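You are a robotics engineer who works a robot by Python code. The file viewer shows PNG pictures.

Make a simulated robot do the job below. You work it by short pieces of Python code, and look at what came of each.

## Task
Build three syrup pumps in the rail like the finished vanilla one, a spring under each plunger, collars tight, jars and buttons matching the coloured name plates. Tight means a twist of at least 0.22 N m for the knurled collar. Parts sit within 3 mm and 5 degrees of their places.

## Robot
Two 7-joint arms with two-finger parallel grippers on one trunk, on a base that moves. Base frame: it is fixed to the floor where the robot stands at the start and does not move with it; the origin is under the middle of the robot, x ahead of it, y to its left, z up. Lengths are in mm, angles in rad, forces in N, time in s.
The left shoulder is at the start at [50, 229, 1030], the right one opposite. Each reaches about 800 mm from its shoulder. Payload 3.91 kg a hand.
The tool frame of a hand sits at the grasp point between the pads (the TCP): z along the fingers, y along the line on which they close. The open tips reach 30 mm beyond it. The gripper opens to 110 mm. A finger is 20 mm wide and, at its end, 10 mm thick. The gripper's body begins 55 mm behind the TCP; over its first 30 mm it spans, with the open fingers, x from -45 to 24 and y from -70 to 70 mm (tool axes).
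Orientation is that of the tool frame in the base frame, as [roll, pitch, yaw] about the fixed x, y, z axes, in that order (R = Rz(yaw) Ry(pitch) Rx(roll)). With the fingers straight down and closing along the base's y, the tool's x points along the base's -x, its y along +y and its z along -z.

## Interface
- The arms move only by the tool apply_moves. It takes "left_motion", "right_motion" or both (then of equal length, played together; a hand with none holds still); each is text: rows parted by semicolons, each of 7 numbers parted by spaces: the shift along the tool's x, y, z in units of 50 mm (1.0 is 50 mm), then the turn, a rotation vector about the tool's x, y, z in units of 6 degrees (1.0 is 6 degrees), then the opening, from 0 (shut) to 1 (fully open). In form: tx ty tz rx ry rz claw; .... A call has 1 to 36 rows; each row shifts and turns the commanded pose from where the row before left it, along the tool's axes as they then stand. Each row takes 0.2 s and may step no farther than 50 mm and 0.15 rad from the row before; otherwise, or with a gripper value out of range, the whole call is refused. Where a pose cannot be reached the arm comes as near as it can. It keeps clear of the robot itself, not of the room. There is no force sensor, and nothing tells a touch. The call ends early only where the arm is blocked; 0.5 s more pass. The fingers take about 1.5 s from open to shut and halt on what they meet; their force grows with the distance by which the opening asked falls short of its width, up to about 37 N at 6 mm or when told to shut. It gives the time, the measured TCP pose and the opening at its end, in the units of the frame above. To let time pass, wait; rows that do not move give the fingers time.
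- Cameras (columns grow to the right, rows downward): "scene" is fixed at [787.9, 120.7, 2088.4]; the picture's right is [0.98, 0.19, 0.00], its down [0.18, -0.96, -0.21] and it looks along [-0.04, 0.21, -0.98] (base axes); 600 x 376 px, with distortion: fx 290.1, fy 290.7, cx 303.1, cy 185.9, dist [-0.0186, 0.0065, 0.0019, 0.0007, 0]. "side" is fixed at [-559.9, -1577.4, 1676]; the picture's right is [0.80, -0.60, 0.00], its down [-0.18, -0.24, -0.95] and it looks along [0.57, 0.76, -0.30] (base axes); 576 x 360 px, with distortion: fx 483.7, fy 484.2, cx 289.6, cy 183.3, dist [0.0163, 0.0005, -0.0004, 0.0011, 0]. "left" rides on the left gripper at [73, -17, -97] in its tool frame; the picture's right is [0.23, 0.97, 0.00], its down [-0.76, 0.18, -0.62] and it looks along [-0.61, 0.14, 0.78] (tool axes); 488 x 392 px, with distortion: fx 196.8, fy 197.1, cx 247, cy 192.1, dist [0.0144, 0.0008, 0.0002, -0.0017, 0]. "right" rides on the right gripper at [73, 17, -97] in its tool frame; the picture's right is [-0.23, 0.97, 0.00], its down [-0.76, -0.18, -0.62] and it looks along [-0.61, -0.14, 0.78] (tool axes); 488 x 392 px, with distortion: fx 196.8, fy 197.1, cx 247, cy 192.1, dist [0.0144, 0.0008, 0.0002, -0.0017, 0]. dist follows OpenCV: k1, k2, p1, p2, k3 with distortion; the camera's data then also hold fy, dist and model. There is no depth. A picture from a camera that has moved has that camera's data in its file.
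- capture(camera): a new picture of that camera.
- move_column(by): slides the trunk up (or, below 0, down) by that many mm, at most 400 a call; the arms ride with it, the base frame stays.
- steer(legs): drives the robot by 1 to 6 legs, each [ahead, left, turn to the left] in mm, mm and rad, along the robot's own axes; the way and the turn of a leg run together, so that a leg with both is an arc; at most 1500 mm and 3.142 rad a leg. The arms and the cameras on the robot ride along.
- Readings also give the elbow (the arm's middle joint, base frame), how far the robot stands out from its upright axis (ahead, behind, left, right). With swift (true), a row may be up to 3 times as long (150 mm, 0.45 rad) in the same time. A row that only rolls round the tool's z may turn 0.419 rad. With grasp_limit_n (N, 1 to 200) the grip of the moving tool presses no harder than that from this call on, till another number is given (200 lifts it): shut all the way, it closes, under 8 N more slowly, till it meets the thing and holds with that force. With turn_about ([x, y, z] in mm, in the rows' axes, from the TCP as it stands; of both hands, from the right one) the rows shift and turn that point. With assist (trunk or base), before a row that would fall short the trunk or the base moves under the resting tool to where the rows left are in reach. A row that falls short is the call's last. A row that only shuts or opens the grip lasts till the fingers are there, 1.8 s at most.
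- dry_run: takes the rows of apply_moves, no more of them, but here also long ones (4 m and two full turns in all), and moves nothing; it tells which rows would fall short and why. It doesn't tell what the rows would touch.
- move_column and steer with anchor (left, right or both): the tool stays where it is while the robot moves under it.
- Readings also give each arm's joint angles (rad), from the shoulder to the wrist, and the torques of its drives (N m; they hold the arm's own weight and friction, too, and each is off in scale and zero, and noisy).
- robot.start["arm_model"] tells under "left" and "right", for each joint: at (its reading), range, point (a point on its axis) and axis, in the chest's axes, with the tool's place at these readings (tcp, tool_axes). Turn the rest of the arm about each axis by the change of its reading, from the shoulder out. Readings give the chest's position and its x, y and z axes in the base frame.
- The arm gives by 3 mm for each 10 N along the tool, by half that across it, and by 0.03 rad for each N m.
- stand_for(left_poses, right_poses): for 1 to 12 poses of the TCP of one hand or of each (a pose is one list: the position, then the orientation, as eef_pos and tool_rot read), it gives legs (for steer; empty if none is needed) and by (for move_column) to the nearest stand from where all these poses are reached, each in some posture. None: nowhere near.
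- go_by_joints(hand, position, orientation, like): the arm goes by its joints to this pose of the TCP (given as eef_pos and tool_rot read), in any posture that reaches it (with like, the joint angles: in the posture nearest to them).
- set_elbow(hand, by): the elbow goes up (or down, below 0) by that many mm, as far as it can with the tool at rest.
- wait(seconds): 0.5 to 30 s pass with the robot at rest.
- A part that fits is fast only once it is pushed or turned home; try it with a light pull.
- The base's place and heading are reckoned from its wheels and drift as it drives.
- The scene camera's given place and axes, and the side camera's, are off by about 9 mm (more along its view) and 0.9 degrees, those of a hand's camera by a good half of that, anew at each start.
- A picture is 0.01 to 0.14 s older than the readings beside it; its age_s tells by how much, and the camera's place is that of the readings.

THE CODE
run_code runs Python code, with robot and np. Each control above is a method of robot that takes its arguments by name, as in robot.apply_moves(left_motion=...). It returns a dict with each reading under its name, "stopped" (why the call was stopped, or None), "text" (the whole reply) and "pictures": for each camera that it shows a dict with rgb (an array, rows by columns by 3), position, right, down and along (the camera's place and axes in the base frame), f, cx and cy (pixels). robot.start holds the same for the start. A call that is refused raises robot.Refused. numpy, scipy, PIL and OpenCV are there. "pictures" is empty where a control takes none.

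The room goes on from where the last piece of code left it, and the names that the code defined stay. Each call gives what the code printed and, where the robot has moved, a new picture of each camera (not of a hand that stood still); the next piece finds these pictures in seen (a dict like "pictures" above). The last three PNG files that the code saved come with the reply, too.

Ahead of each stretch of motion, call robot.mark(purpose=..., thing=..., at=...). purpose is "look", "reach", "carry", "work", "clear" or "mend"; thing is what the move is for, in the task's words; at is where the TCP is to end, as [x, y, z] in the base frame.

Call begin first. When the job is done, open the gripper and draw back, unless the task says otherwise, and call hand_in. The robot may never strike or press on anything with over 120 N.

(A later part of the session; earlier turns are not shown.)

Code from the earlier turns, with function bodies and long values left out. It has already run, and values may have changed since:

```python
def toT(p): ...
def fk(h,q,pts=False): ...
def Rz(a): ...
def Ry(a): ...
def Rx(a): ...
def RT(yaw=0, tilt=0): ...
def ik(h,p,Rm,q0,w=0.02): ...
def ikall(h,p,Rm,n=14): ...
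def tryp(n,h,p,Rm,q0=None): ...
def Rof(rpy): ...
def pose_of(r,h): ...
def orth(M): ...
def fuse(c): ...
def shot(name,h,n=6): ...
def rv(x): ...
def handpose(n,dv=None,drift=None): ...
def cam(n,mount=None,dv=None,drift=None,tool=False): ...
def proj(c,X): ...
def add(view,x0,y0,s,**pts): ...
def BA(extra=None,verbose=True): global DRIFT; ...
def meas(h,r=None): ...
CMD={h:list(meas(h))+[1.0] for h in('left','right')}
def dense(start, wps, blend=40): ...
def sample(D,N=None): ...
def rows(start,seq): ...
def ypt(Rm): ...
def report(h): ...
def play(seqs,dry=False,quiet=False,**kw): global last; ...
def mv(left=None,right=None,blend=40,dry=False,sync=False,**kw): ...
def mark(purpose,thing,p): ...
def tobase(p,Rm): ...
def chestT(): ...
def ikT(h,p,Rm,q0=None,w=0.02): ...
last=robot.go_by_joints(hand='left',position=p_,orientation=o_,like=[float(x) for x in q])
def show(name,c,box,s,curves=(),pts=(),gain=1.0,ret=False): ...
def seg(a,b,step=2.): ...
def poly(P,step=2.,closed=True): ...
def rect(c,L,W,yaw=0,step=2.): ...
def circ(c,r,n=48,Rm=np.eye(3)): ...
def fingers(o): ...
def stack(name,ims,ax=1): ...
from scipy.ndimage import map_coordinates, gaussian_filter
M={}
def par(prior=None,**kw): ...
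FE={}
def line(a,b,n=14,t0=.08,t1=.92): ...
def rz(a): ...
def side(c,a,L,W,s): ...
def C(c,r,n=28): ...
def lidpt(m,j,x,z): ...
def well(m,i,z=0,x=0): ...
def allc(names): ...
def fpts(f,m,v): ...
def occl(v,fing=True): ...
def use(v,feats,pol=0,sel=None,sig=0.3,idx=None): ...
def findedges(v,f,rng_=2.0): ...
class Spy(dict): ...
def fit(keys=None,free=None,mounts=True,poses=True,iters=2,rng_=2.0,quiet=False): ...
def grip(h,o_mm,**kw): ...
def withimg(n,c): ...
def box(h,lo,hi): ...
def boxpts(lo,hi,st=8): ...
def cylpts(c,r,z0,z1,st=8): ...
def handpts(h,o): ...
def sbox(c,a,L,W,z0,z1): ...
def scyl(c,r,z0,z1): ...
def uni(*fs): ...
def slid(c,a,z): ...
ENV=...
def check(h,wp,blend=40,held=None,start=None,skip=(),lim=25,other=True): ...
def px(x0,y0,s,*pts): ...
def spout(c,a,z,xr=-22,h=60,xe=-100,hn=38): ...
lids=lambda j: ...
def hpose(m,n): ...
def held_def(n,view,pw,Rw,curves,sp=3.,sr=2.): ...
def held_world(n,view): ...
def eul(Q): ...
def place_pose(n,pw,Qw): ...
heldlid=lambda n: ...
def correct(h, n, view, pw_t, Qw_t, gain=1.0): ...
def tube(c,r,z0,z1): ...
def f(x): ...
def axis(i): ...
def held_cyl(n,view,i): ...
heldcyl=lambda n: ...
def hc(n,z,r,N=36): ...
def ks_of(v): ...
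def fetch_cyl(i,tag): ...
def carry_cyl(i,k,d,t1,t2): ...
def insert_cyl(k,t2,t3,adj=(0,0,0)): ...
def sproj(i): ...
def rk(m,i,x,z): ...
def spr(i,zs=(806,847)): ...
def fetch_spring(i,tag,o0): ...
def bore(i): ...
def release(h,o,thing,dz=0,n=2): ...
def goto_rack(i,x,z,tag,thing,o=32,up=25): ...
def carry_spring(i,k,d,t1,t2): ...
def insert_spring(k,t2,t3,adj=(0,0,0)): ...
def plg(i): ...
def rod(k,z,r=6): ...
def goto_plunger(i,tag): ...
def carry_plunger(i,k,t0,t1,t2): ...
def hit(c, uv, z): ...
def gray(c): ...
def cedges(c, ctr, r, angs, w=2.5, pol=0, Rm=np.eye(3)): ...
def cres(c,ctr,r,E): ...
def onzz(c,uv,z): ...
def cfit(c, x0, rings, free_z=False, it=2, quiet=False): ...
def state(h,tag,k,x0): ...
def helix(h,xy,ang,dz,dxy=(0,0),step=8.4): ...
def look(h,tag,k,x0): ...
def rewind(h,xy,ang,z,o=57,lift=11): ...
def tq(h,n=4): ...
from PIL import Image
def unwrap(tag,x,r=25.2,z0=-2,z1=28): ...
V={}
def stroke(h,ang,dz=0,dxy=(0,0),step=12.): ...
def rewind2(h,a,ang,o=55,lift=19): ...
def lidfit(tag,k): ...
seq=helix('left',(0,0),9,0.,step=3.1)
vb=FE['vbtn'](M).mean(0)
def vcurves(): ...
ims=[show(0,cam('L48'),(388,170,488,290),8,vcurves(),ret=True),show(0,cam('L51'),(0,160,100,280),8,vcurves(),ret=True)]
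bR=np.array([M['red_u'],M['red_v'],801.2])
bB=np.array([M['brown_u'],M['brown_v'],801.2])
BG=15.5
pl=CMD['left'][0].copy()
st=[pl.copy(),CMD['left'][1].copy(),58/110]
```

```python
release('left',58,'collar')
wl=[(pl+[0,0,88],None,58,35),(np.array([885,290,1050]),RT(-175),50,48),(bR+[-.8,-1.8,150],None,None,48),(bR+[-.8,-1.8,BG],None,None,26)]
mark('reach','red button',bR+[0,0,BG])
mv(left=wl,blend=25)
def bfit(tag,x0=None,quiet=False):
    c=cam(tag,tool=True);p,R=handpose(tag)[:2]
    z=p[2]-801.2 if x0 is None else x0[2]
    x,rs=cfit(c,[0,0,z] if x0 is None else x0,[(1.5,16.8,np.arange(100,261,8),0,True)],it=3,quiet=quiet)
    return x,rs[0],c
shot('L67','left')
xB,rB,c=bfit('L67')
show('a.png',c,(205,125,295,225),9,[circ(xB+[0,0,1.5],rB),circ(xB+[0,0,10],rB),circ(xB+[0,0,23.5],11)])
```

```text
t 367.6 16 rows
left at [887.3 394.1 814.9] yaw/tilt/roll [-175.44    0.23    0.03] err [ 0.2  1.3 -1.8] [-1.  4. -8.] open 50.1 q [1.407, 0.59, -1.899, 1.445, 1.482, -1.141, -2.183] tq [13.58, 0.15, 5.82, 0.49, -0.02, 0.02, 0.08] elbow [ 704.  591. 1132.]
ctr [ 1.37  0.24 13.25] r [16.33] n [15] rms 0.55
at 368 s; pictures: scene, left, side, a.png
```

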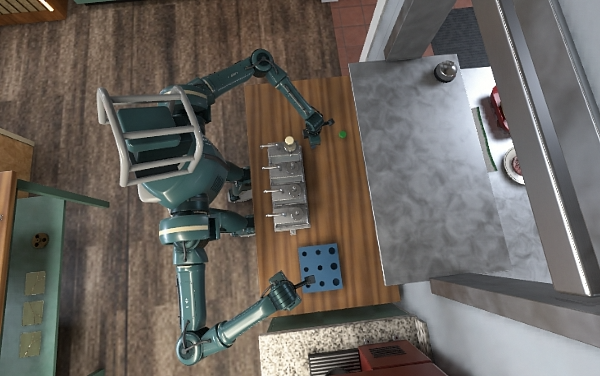

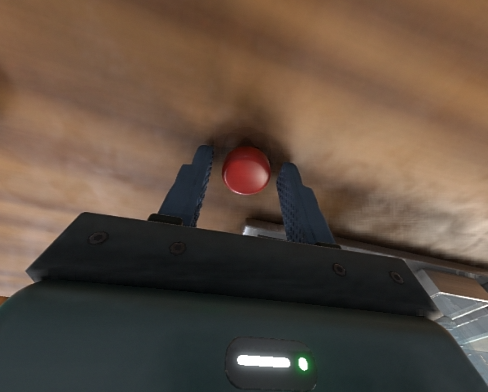

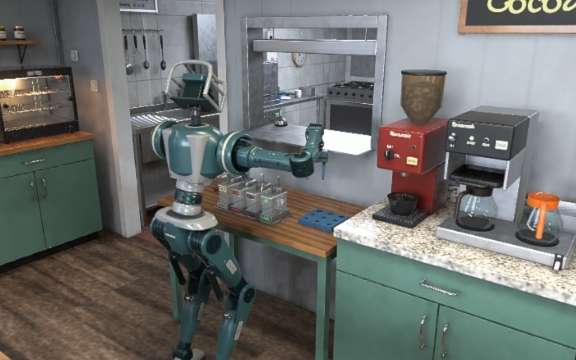

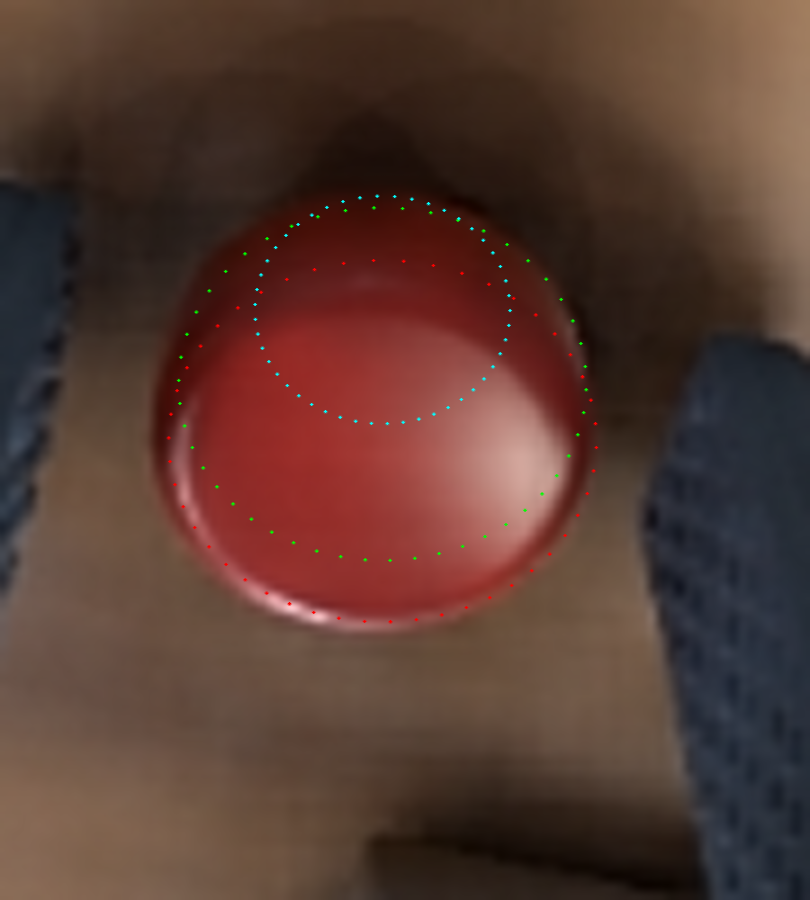

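```python
def chroma(c):
    o=dict(c);g=gaussian_filter(np.asarray(c['rgb'],float),(.4,.4,0))+6
    o['rgb']=600*g/g.sum(2,keepdims=True);return o
def bfit(tag,x0,usec=True,near=True,quiet=False,Rm=None):
    c=cam(tag,tool=True)
    if Rm is not None:  # express the camera in a frame turned by Rm (button frame)
        c=dict(c);Rc=Rm.T@c['R'];c.update(position=Rm.T@c['position'],R=Rc,right=Rc[:,0],down=Rc[:,1],along=Rc[:,2])
    cc=chroma(c) if usec else c
    rings=[(2.,17,np.arange(92,269,7),0,False)]
    if near: rings.append((11.5,17,np.arange(-60,61,8),0,False))
    x,rs=cfit(cc,x0,rings,it=3,quiet=quiet)
    return x,c
def bshow(c,x,s=9,ret=False,extra=[],box=(205,125,295,225)): return show(0 if ret else 'a.png',c,box,s,[circ(x+[0,0,2],17),circ(x+[0,0,11.5],17),circ(x+[0,0,23.5],11)]+extra,ret=ret)
xB,c=bfit('L67',[1.1,-.6,13.25]);bfit('L67',[1.1,-.6,13.25],near=False)
bshow(c,xB)
```

```text
ctr [ 1.78 -0.32 13.25] r [17 17] n [25, 15] rms 0.42
ctr [ 2.13 -0.27 13.25] r [17] n [25] rms 0.41
at 368 s; pictures: a.png
```

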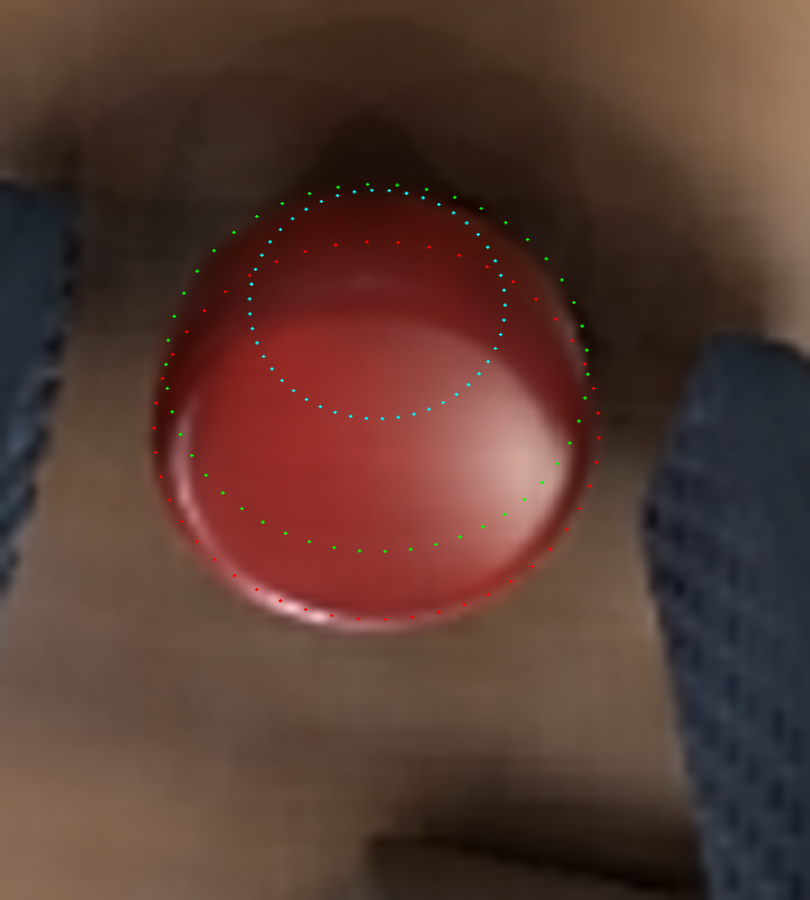

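```python
p,R,o=CMD['left']
p1=p+R@np.array([.9,-.5,0])+np.array([0,0,1.0])
mark('reach','red button',p1)
play({'left':[(p1,R,40/110),(p1,R,0.)]},grasp_limit_n=32)
shot('L68','left')
zB=handpose('L68')[0][2]-801.2
xB,c0=bfit('L68',[0,0,zB])
assert 28<last['left_opening']<36
t3=axis(3)*[1,1,0]+np.array([.3,-2.2,0])
wl=[(p1+[0,0,70],None,None,30),(np.array([880,370,1020]),None,None,48),(np.array([835,275,1072]),RT(-172),None,45),(t3+[0,0,1069],None,None,25)]
check('left',wl,blend=25,held=cylpts((0,0),17,zB,zB+23.5),skip=('red','table'))
mark('carry','red button',t3+[0,0,1069])
mv(left=wl,blend=25)
ENV.pop('red',None)
shot('L69','left')
x2,c=bfit('L69',xB)
p,R=handpose('L69')[:2];rt=R.T@(axis(3)*[1,1,0]+np.array([0,0,992])-p);print(rt)
stack('a.png',[bshow(c0,xB,7,True),bshow(c,xB,7,True,[circ(rt,4.7),circ(rt+[0,0,48],25)],box=(200,90,300,215))])
```

```text
t 368.6 2 rows
left at [887.5 395.4 815.3] yaw/tilt/roll [-175.1     0.29    0.09] err [-0.5  2.  -2.4] [-2.  5. -2.] open 32.3 q [1.408, 0.59, -1.895, 1.442, 1.484, -1.145, -2.18] tq [13.74, 0.37, 6.15, 0.82, 0.04, -0.04, 0.02] elbow [ 698.  591. 1133.]
ctr [ 0.22  0.82 15.08] r [17 17] n [24, 15] rms 0.39
t 371.4 12 rows
left at [ 781.2  230.7 1067.6] yaw/tilt/roll [-172.64    0.11    0.02] err [ 1.2  2.2 -1.4] [ -1.   2. -11.] open 32.1 q [1.876, 0.358, -1.656, 1.827, 1.855, -1.522, -1.576] tq [12.34, 0.42, 6.54, -0.98, 0.12, -0.14, 0.08] elbow [ 722.  525. 1270.]
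ctr [-1.17  0.58 15.08] r [17 17] n [20, 16] rms 0.56
[-1.37  0.22 76.04]
at 371 s; pictures: scene, left, side, a.png
```

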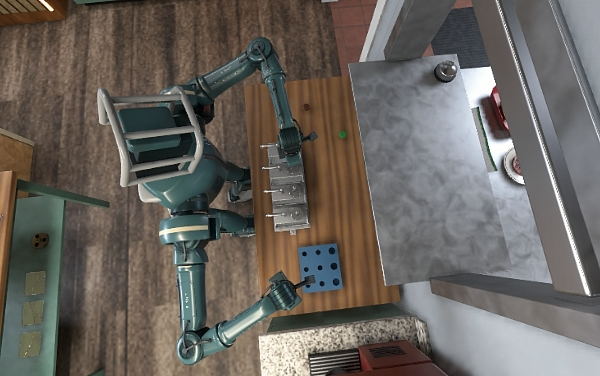

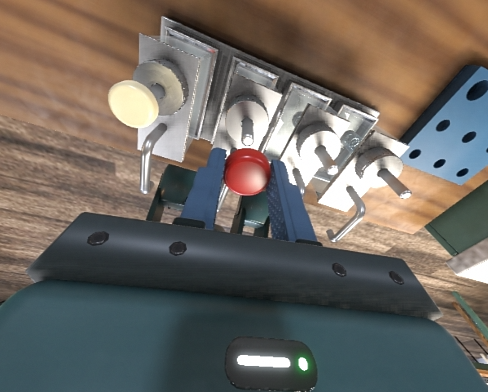

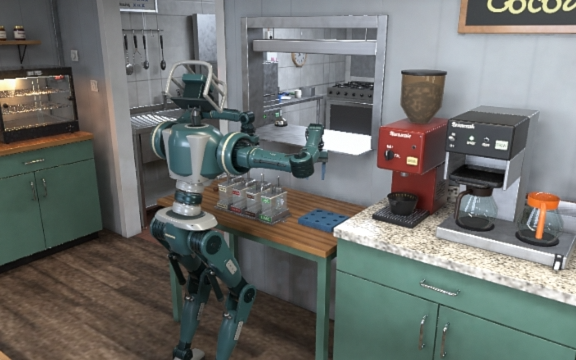

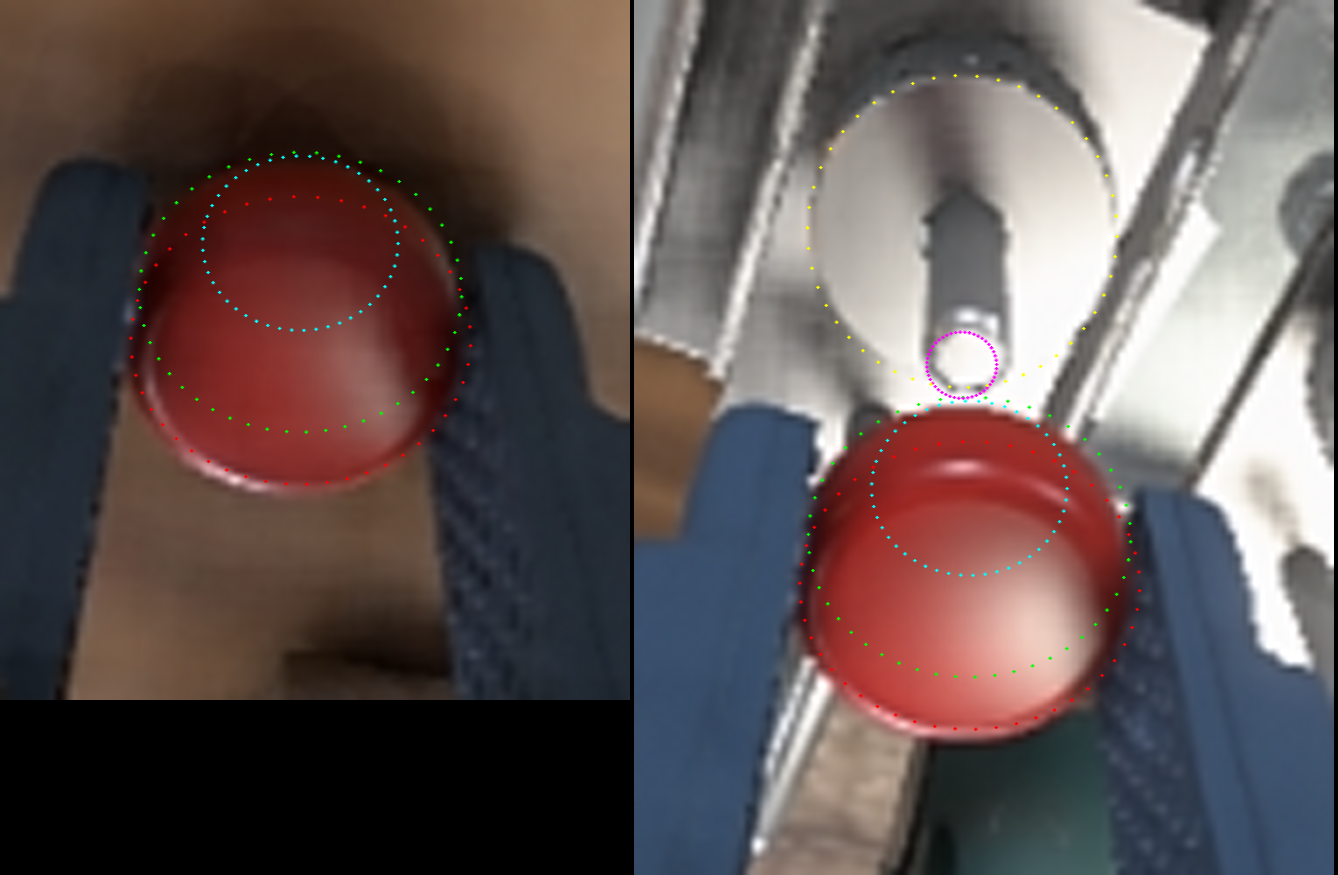

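```python
xB=np.array([-.55,.1,14.6])
pc,Rc,o=CMD['left']
p2=pc+Rc@np.array([-.1,.5,0])+np.array([0,0,-34.5])
mark('carry','red button',p2)
mv(left=[(p2,None,None,12)],blend=1)
shot('L70','left')
def colfit(tag,k,angs=np.arange(-100,101,8)):
    c=cam(tag,tool=True);p,R=handpose(tag)[:2]
    x0=R.T@(axis(k)*[1,1,0]+np.array([0,0,944])-p)
    x,_=cfit(c,x0,[(0,24.7,angs,0,False)],it=3);return x,c
x69,_=colfit('L69',3);x70,c=colfit('L70',3)
rt=x70+np.array([1,.55,-48])
stack('a.png',[bshow(c,xB,8,True,[circ(rt,4.7),circ(x70,24.7),circ(x70,7)],box=(200,100,300,205))])
```

```text
t 372.7 5 rows
left at [ 781.1  229.8 1033. ] yaw/tilt/roll [-172.64    0.11    0.02] err [ 1.1  1.8 -1.5] [ -1.   2. -11.] open 32.1 q [1.824, 0.353, -1.709, 1.85, 1.789, -1.459, -1.559] tq [12.35, 0.43, 6.14, -1.03, 0.0, -0.05, 0.08] elbow [ 724.  527. 1255.]
ctr [ -0.83   0.08 124.04] r [24.7] n [24] rms 0.42
ctr [-0.2  -0.91 89.39] r [24.7] n [24] rms 0.35
at 373 s; pictures: scene, left, side, a.png
```

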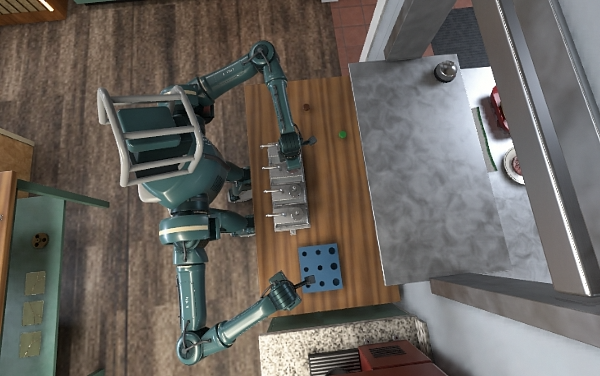

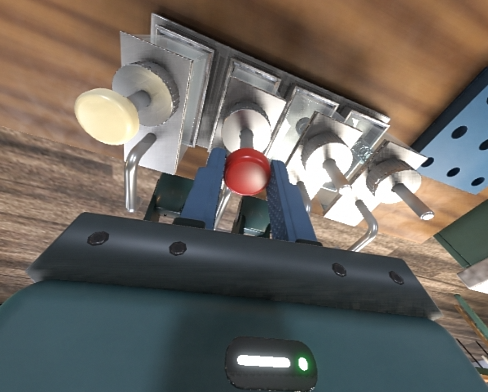

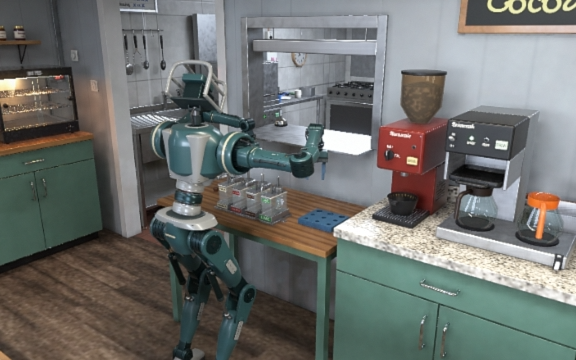

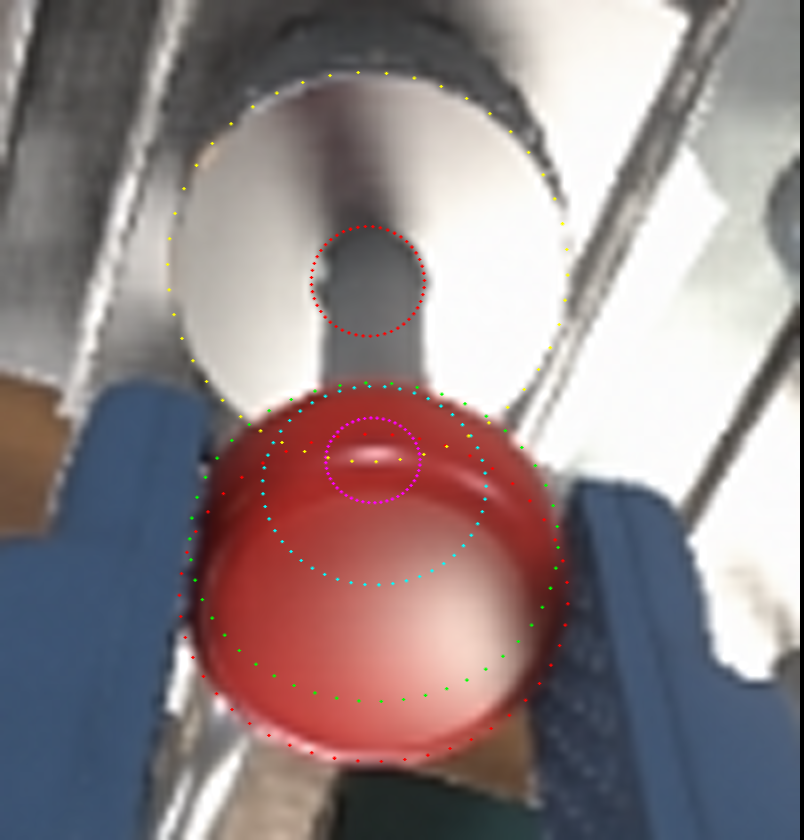

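```python
pc,Rc,o=CMD['left']
p3=pc+Rc@np.array([.5,-.3,0])
z0=p3[2];e0=meas('left')[0][2]-z0 if False else -1.5
mark('work','red button',p3+[0,0,-40])
def force():
    p=meas('left')[0];t=last['left_joint torques']
    return p[2],(p[2]-CMD['left'][0][2]-e0)/.3,(12.4-t[0])/.34
mv(left=[(p3+[0,0,-2],None,None,2),(p3+[0,0,-14],None,None,4)],blend=1)
print(np.round(force(),1))
shot('L71','left')
mv(left=[(p3+[0,0,-24],None,None,5)],blend=1)
print(np.round(force(),1))
shot('L72','left')
stack('a.png',[bshow(cam(t,tool=True),xB,7,True,box=(200,100,300,205)) for t in('L71','L72')])
```

```text
t 374.1 6 rows
left at [ 780.2  230.3 1018.7] yaw/tilt/roll [-172.64    0.11    0.02] err [-0.3  1.9 -1.8] [ -1.   2. -11.] open 32.1 q [1.799, 0.351, -1.726, 1.855, 1.759, -1.44, -1.553] tq [12.22, 0.83, 6.21, -0.38, -0.04, 0.0, 0.03] elbow [ 728.  524. 1245.]
[1018.7   -1.     0.5]
t 375.1 4 rows
left at [ 781.2  229.3 1017.6] yaw/tilt/roll [-172.41   -0.11    0.26] err [0.8 1.  7.1] [-4. -3. -7.] open 32.1 q [1.792, 0.353, -1.728, 1.855, 1.749, -1.435, -1.553] tq [6.14, -0.83, 1.22, 0.06, -0.22, 0.06, 0.0] elbow [ 728.  524. 1244.]
[1017.6   28.7   18.4]
at 375 s; pictures: scene, left, side, a.png
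```

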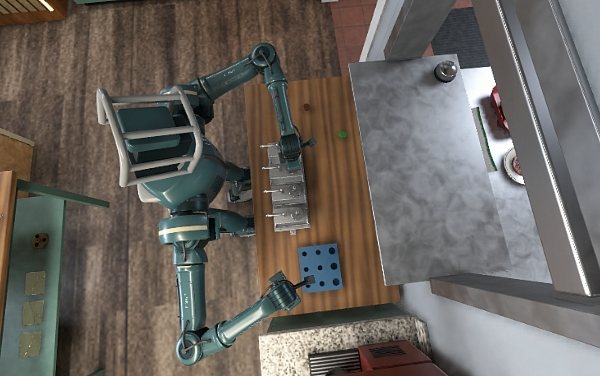

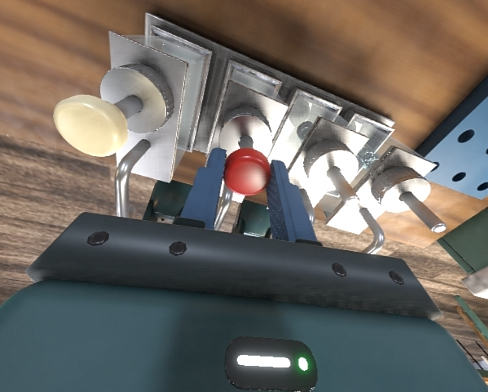

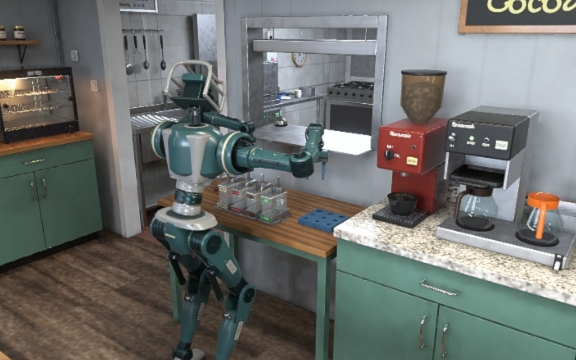

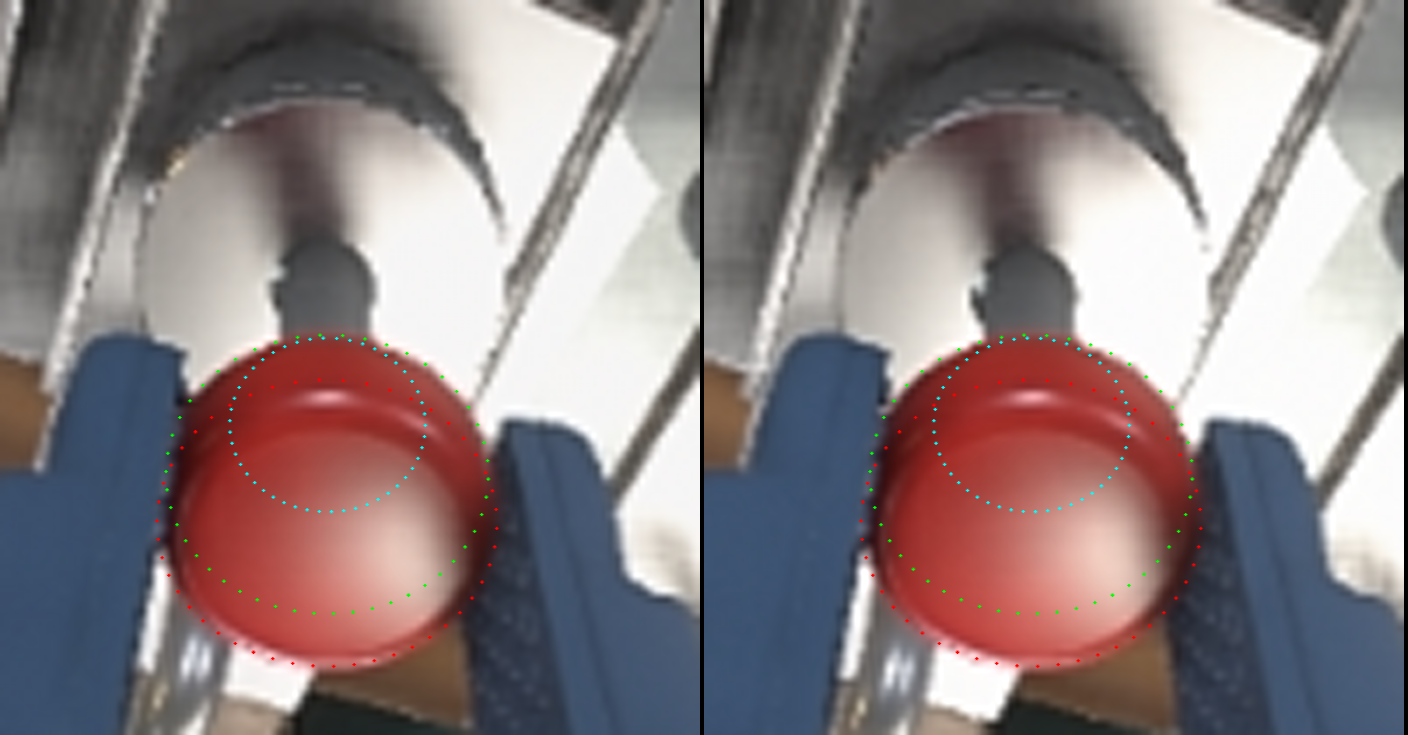

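```python
mark('work','red button',p3+[0,0,-11])
mv(left=[(p3+[0,0,-11],None,None,5)],blend=1)
print(np.round(force(),1))
shot('L73','left')
print(tq('left',2))
stack('a.png',[bshow(cam(t,tool=True),xB,7,True,box=(200,100,300,205)) for t in('L71','L73')])
```

```text
t 376.4 5 rows
left at [ 781.5  229.6 1022.4] yaw/tilt/roll [-172.41    0.23    0.03] err [ 1.1  1.3 -1.1] [-1.  4. -7.] open 32.1 q [1.815, 0.351, -1.733, 1.854, 1.775, -1.435, -1.557] tq [12.83, 0.42, 6.54, -0.97, 0.09, -0.08, 0.08] elbow [ 728.  526. 1250.]
[1022.4    1.3   -1.3]
(array([12.5 ,  0.41,  6.41, -0.66,  0.06, -0.08,  0.06]), array([0.05, 0.06]))
at 377 s; pictures: scene, left, side, a.png
```

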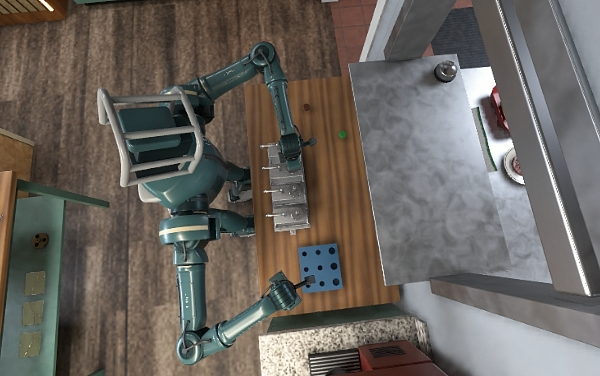

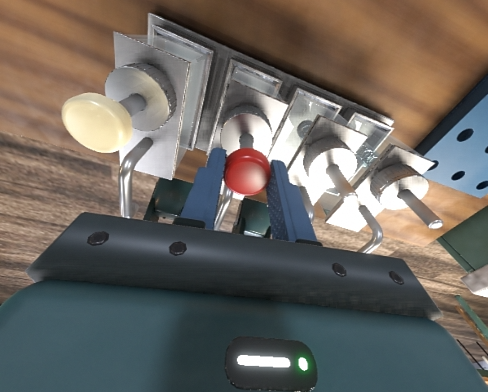

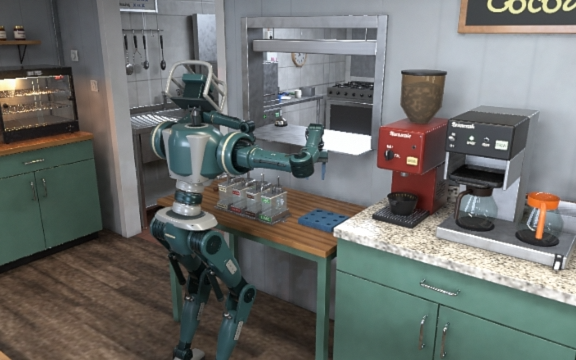

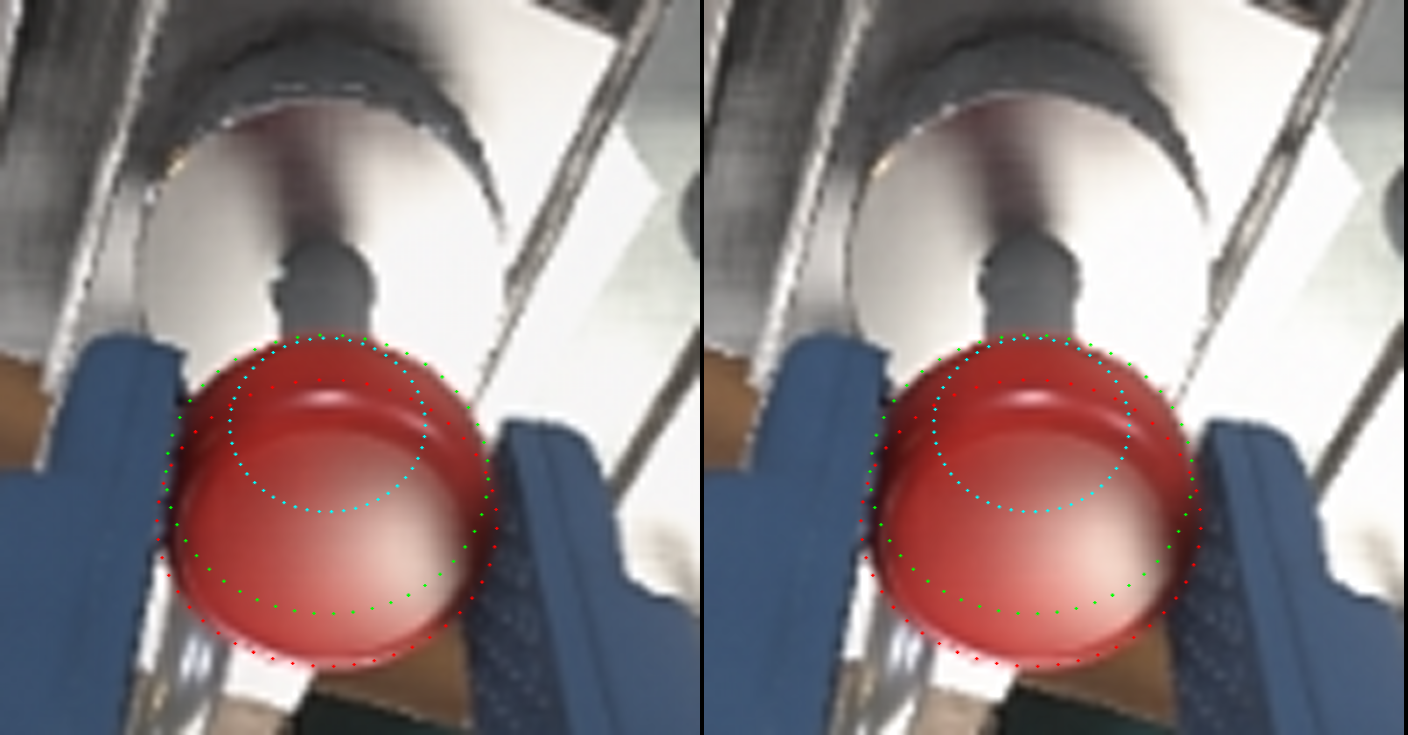

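```python
print(M['PZ'],M['PsZ'],M['PsR'],M['CTZ'])
print(FE['hPps'](M)[:2],FE['hPtop'](M)[:2],FE['ps1'](M)[:2])
```

```text
885.9109314487032 815.8075983871898 9.605538418452843 940.574134876564
Traceback (most recent call last):
  File "code140", line 2, in <module>
    print(FE['hPps'](M)[:2],FE['hPtop'](M)[:2],FE['ps1'](M)[:2])
          ~~~~~~~~~~^^^
TypeError: held_def.<locals>.<lambda>() missing 1 required positional argument: 'o'
at 377 s; pictures: none, as the robot has not moved
```

```python
zrest=1019.8
pq=CMD['left'][0].copy();pq[2]=zrest+21
mark('work','red button',pq)
mv(left=[(pq-[0,0,4],None,None,7),(pq,None,None,2.1)],blend=1)
print(np.round(force(),1))
shot('L74','left')
print(tq('left',2))
x74,c=colfit('L74',3)
show('a.png',cam('L74'),(60,10,440,240),4,allc(['k3F','k3L','k3R','k3B','k2B','k2L','vlB','vlR','vcol'])+[circ(axis(k)*[1,1,0]+np.array([0,0,944]),25) for k in(1,2,3)])
```

```text
t 378.7 6 rows
left at [ 780.5  230.2 1038.8] yaw/tilt/roll [-172.52    0.23    0.03] err [ 0.   1.8 -2. ] [-1.  4. -9.] open 32.1 q [1.838, 0.353, -1.707, 1.847, 1.803, -1.464, -1.564] tq [14.09, 1.02, 7.4, -1.24, -0.08, -0.06, 0.05] elbow [ 725.  524. 1254.]
[1038.8   -1.7   -5. ]
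(array([13.48,  1.  ,  7.2 , -1.28, -0.07, -0.06,  0.04]), array([0.04, 0.03]))
ctr [-1.82 -0.7  94.24] r [24.7] n [24] rms 0.41
at 380 s; pictures: scene, left, side, a.png
```

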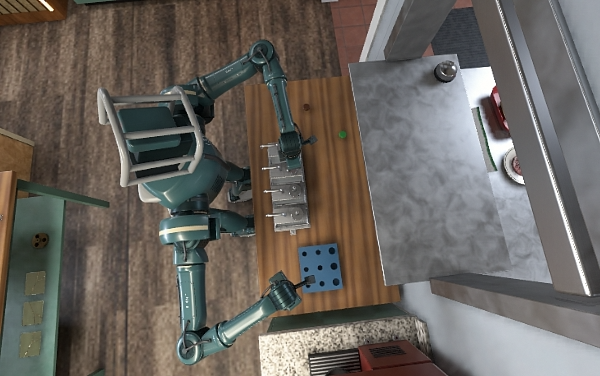

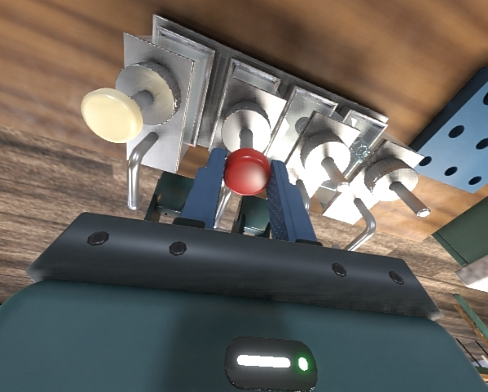

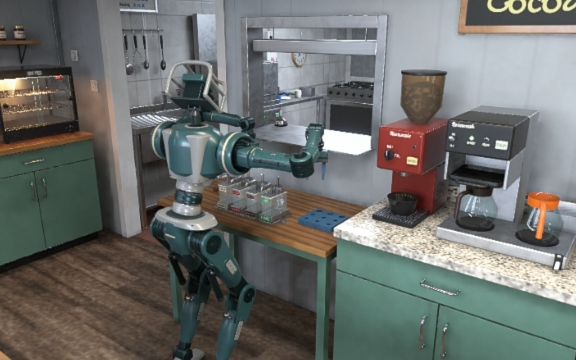

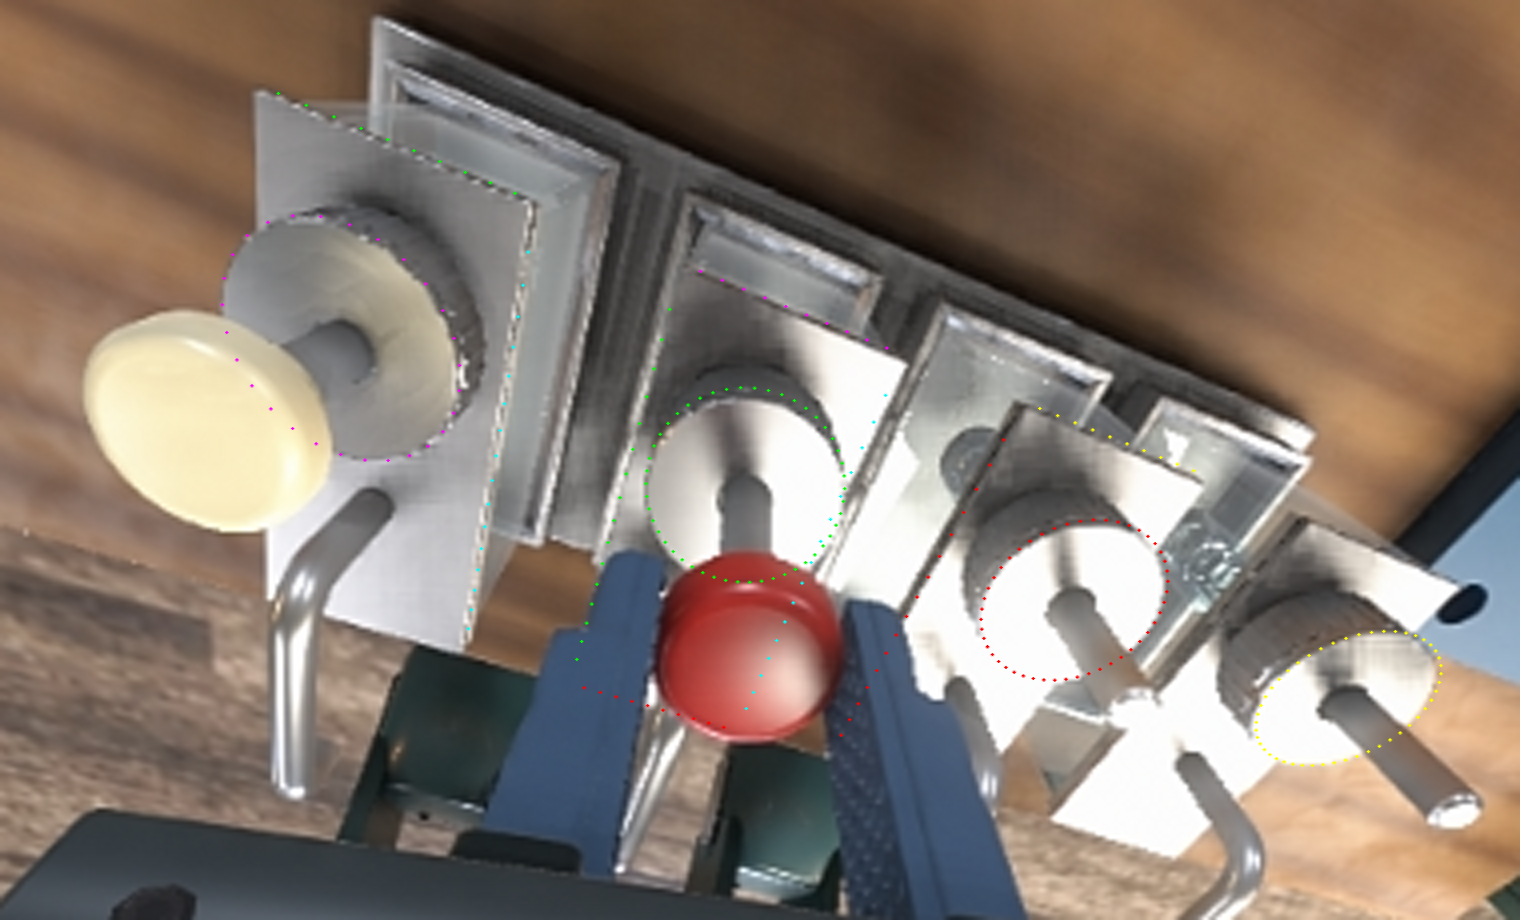

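```python
pq=CMD['left'][0].copy();pq[2]=zrest-1.5
mark('work','red button',pq)
mv(left=[(pq+[0,0,4],None,None,9),(pq,None,None,4)],blend=1)
print(np.round(force(),1))
release('left',48,'red button')
shot('L75','left')
ENV['b3']=scyl(axis(3),17,981,1005)
wl=[(pq+[0,0,40],None,None,25),(np.array([870,340,1050]),RT(-165),50,48),(bB+[-.8,-1.8,130],RT(-150),None,48),(bB+[-.8,-1.8,BG+1],None,None,26)]
check('left',wl,blend=18,skip=('table',))
mv(left=wl,blend=18,dry=True)
c=cam('L75',tool=True);bshow(c,xB,7,box=(200,100,300,205))
```

```text
t 380.9 5 rows
left at [ 780.9  230.6 1017. ] yaw/tilt/roll [-172.52    0.23    0.15] err [ 0.5  2.2 -1.3] [-3.  4. -9.] open 32.1 q [1.799, 0.353, -1.731, 1.855, 1.758, -1.435, -1.555] tq [12.49, 0.36, 6.3, -0.6, 0.07, -0.05, 0.04] elbow [ 730.  524. 1246.]
[1017.     0.7   -0.3]
   ('fing', 'b3') 4.6 [ 780.  228. 1019.]
   ('fing', 'brown') 7.7 [876. 569. 827.]
   ('fing', 'r3') 16.8 [ 780.  228. 1019.]
   ('fing', 'van') 24.3 [ 825.  284. 1054.]
16 rows: every row is in reach
at 382 s; pictures: scene, left, side, a.png
```

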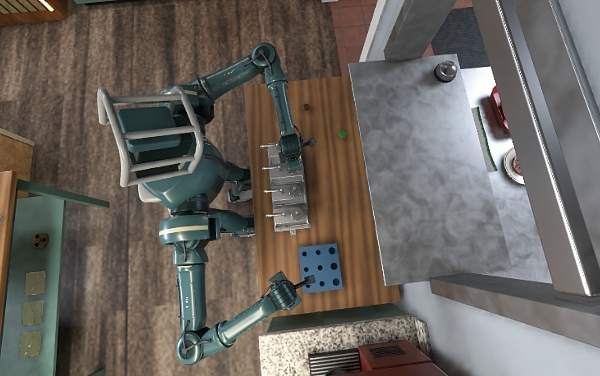

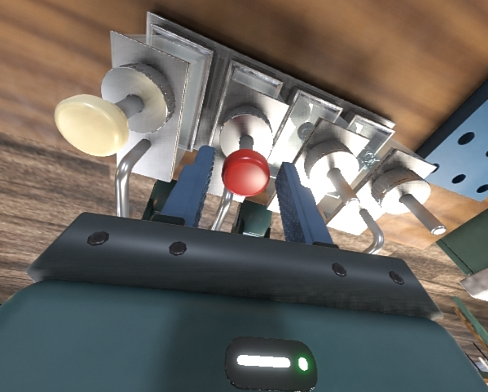

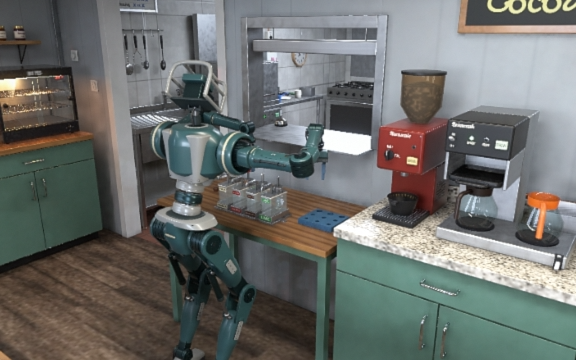

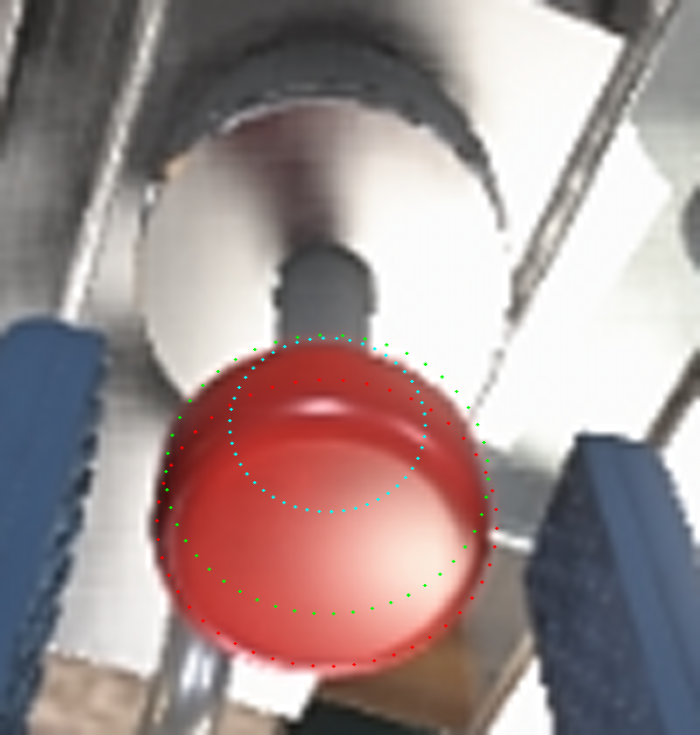

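```python
mark('reach','brown button',bB+[0,0,BG])
mv(left=wl,blend=18)
shot('L76','left')
z=handpose('L76')[0][2]-801.2
x1,c=bfit('L76',[0,0,z],usec=False);x2,c=bfit('L76',[0,0,z])
show('a.png',c,(205,125,295,225),9,[circ(x1+[0,0,2],17),circ(x1+[0,0,11.5],17)],gain=1.8)
```

```text
t 385.4 16 rows
left at [877.3 570.6 815.7] yaw/tilt/roll [-150.52    0.29    0.09] err [ 1.  2. -2.] [-4.  4. -9.] open 49.7 q [1.442, 0.934, -1.943, 1.4, 1.578, -1.093, -2.166] tq [12.55, 1.52, 5.31, 0.38, -0.05, 0.02, 0.08] elbow [ 634.  673. 1146.]
ctr [ 0.66 -0.53 15.43] r [17 17] n [24, 13] rms 0.65
ctr [ 0.85 -0.61 15.43] r [17 17] n [24, 10] rms 0.53
at 385 s; pictures: scene, left, side, a.png
```

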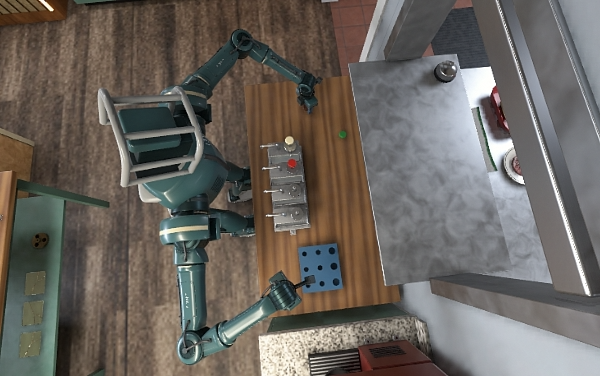

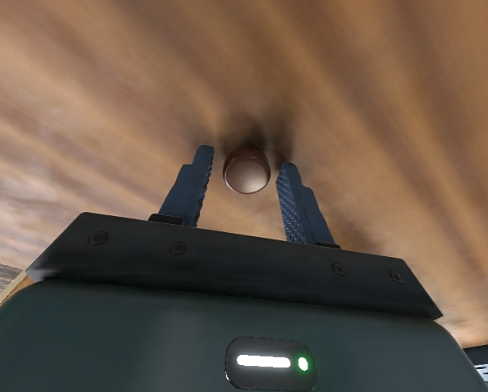

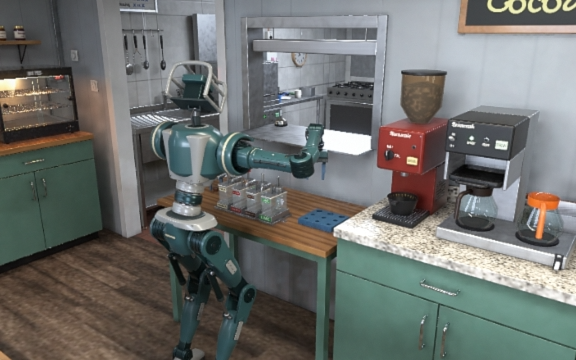

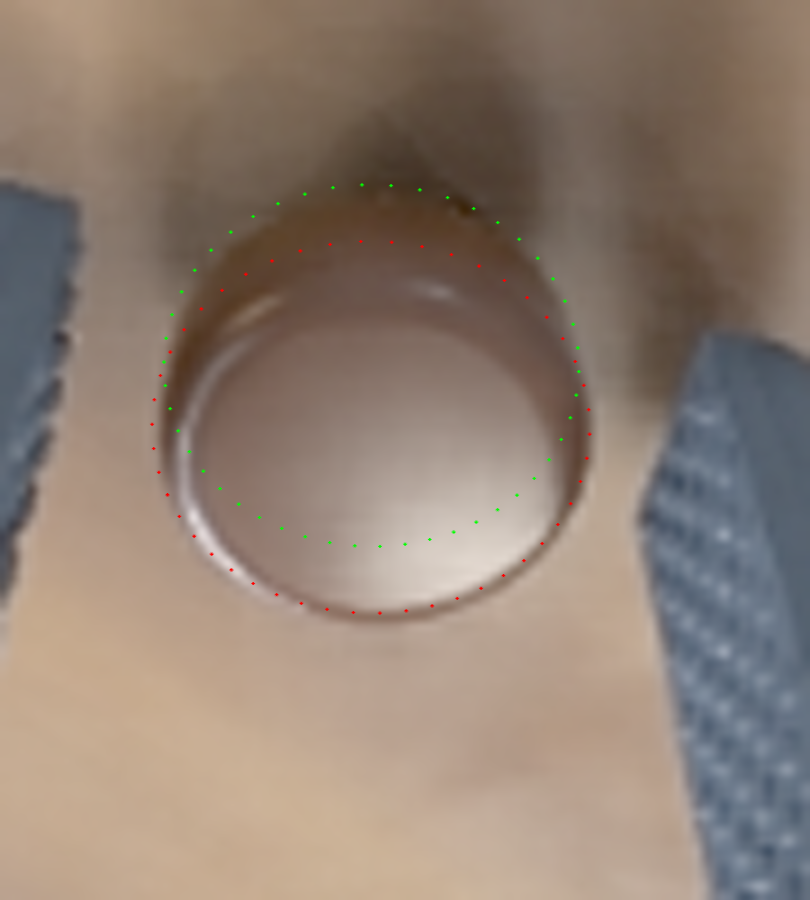

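```python
p,R,o=CMD['left']
mark('reach','brown button',p)
play({'left':[(p,R,0.)]},grasp_limit_n=32)
shot('L77','left')
assert 28<last['left_opening']<36
zB=15.
t2=axis(2)*[1,1,0]+np.array([-.3,-1.7,0])
wl=[(p+[0,0,70],None,None,30),(np.array([880,430,1020]),RT(-158),None,48),(np.array([850,220,1074]),RT(-168),None,48),(t2+[0,0,1069],RT(-170),None,28)]
check('left',wl,blend=25,held=cylpts((0,0),17,zB,zB+23.5),skip=('brown','table'))
mark('carry','brown button',t2+[0,0,1069])
mv(left=wl,blend=25)
ENV.pop('brown',None)
shot('L78','left')
xB,c=bfit('L78',[0,0,zB],usec=False)
xc,c=colfit('L78',2)
rt=xc+[0,0,-48]
stack('a.png',[bshow(cam('L77',tool=True),xB,8,True),bshow(c,xB,8,True,[circ(rt,4.7),circ(xc,24.7)],box=(200,90,300,215))])
```

```text
t 386.5 1 rows
left at [877.3 570.7 815.7] yaw/tilt/roll [-149.95    0.23    0.03] err [ 1.1  2.1 -2. ] [-3.  3.  1.] open 32.1 q [1.442, 0.934, -1.943, 1.4, 1.578, -1.091, -2.157] tq [12.27, 0.76, 5.56, 0.41, 0.08, -0.05, 0.04] elbow [ 634.  673. 1146.]
t 390.2 17 rows
left at [ 778.9  134.7 1068.1] yaw/tilt/roll [-170.06   -0.06   -0.03] err [-1.5  2.  -0.9] [ 1. -1. -1.] open 32.1 q [1.861, 0.049, -1.644, 1.576, 1.861, -1.515, -1.478] tq [12.95, 2.1, 6.68, -0.96, 0.11, -0.09, 0.08] elbow [ 738.  427. 1268.]
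ctr [-0.12  0.19 15.  ] r [17 17] n [22, 15] rms 0.37
ctr [  0.68   0.26 124.24] r [24.7] n [26] rms 0.54
at 390 s; pictures: scene, left, side, a.png
```

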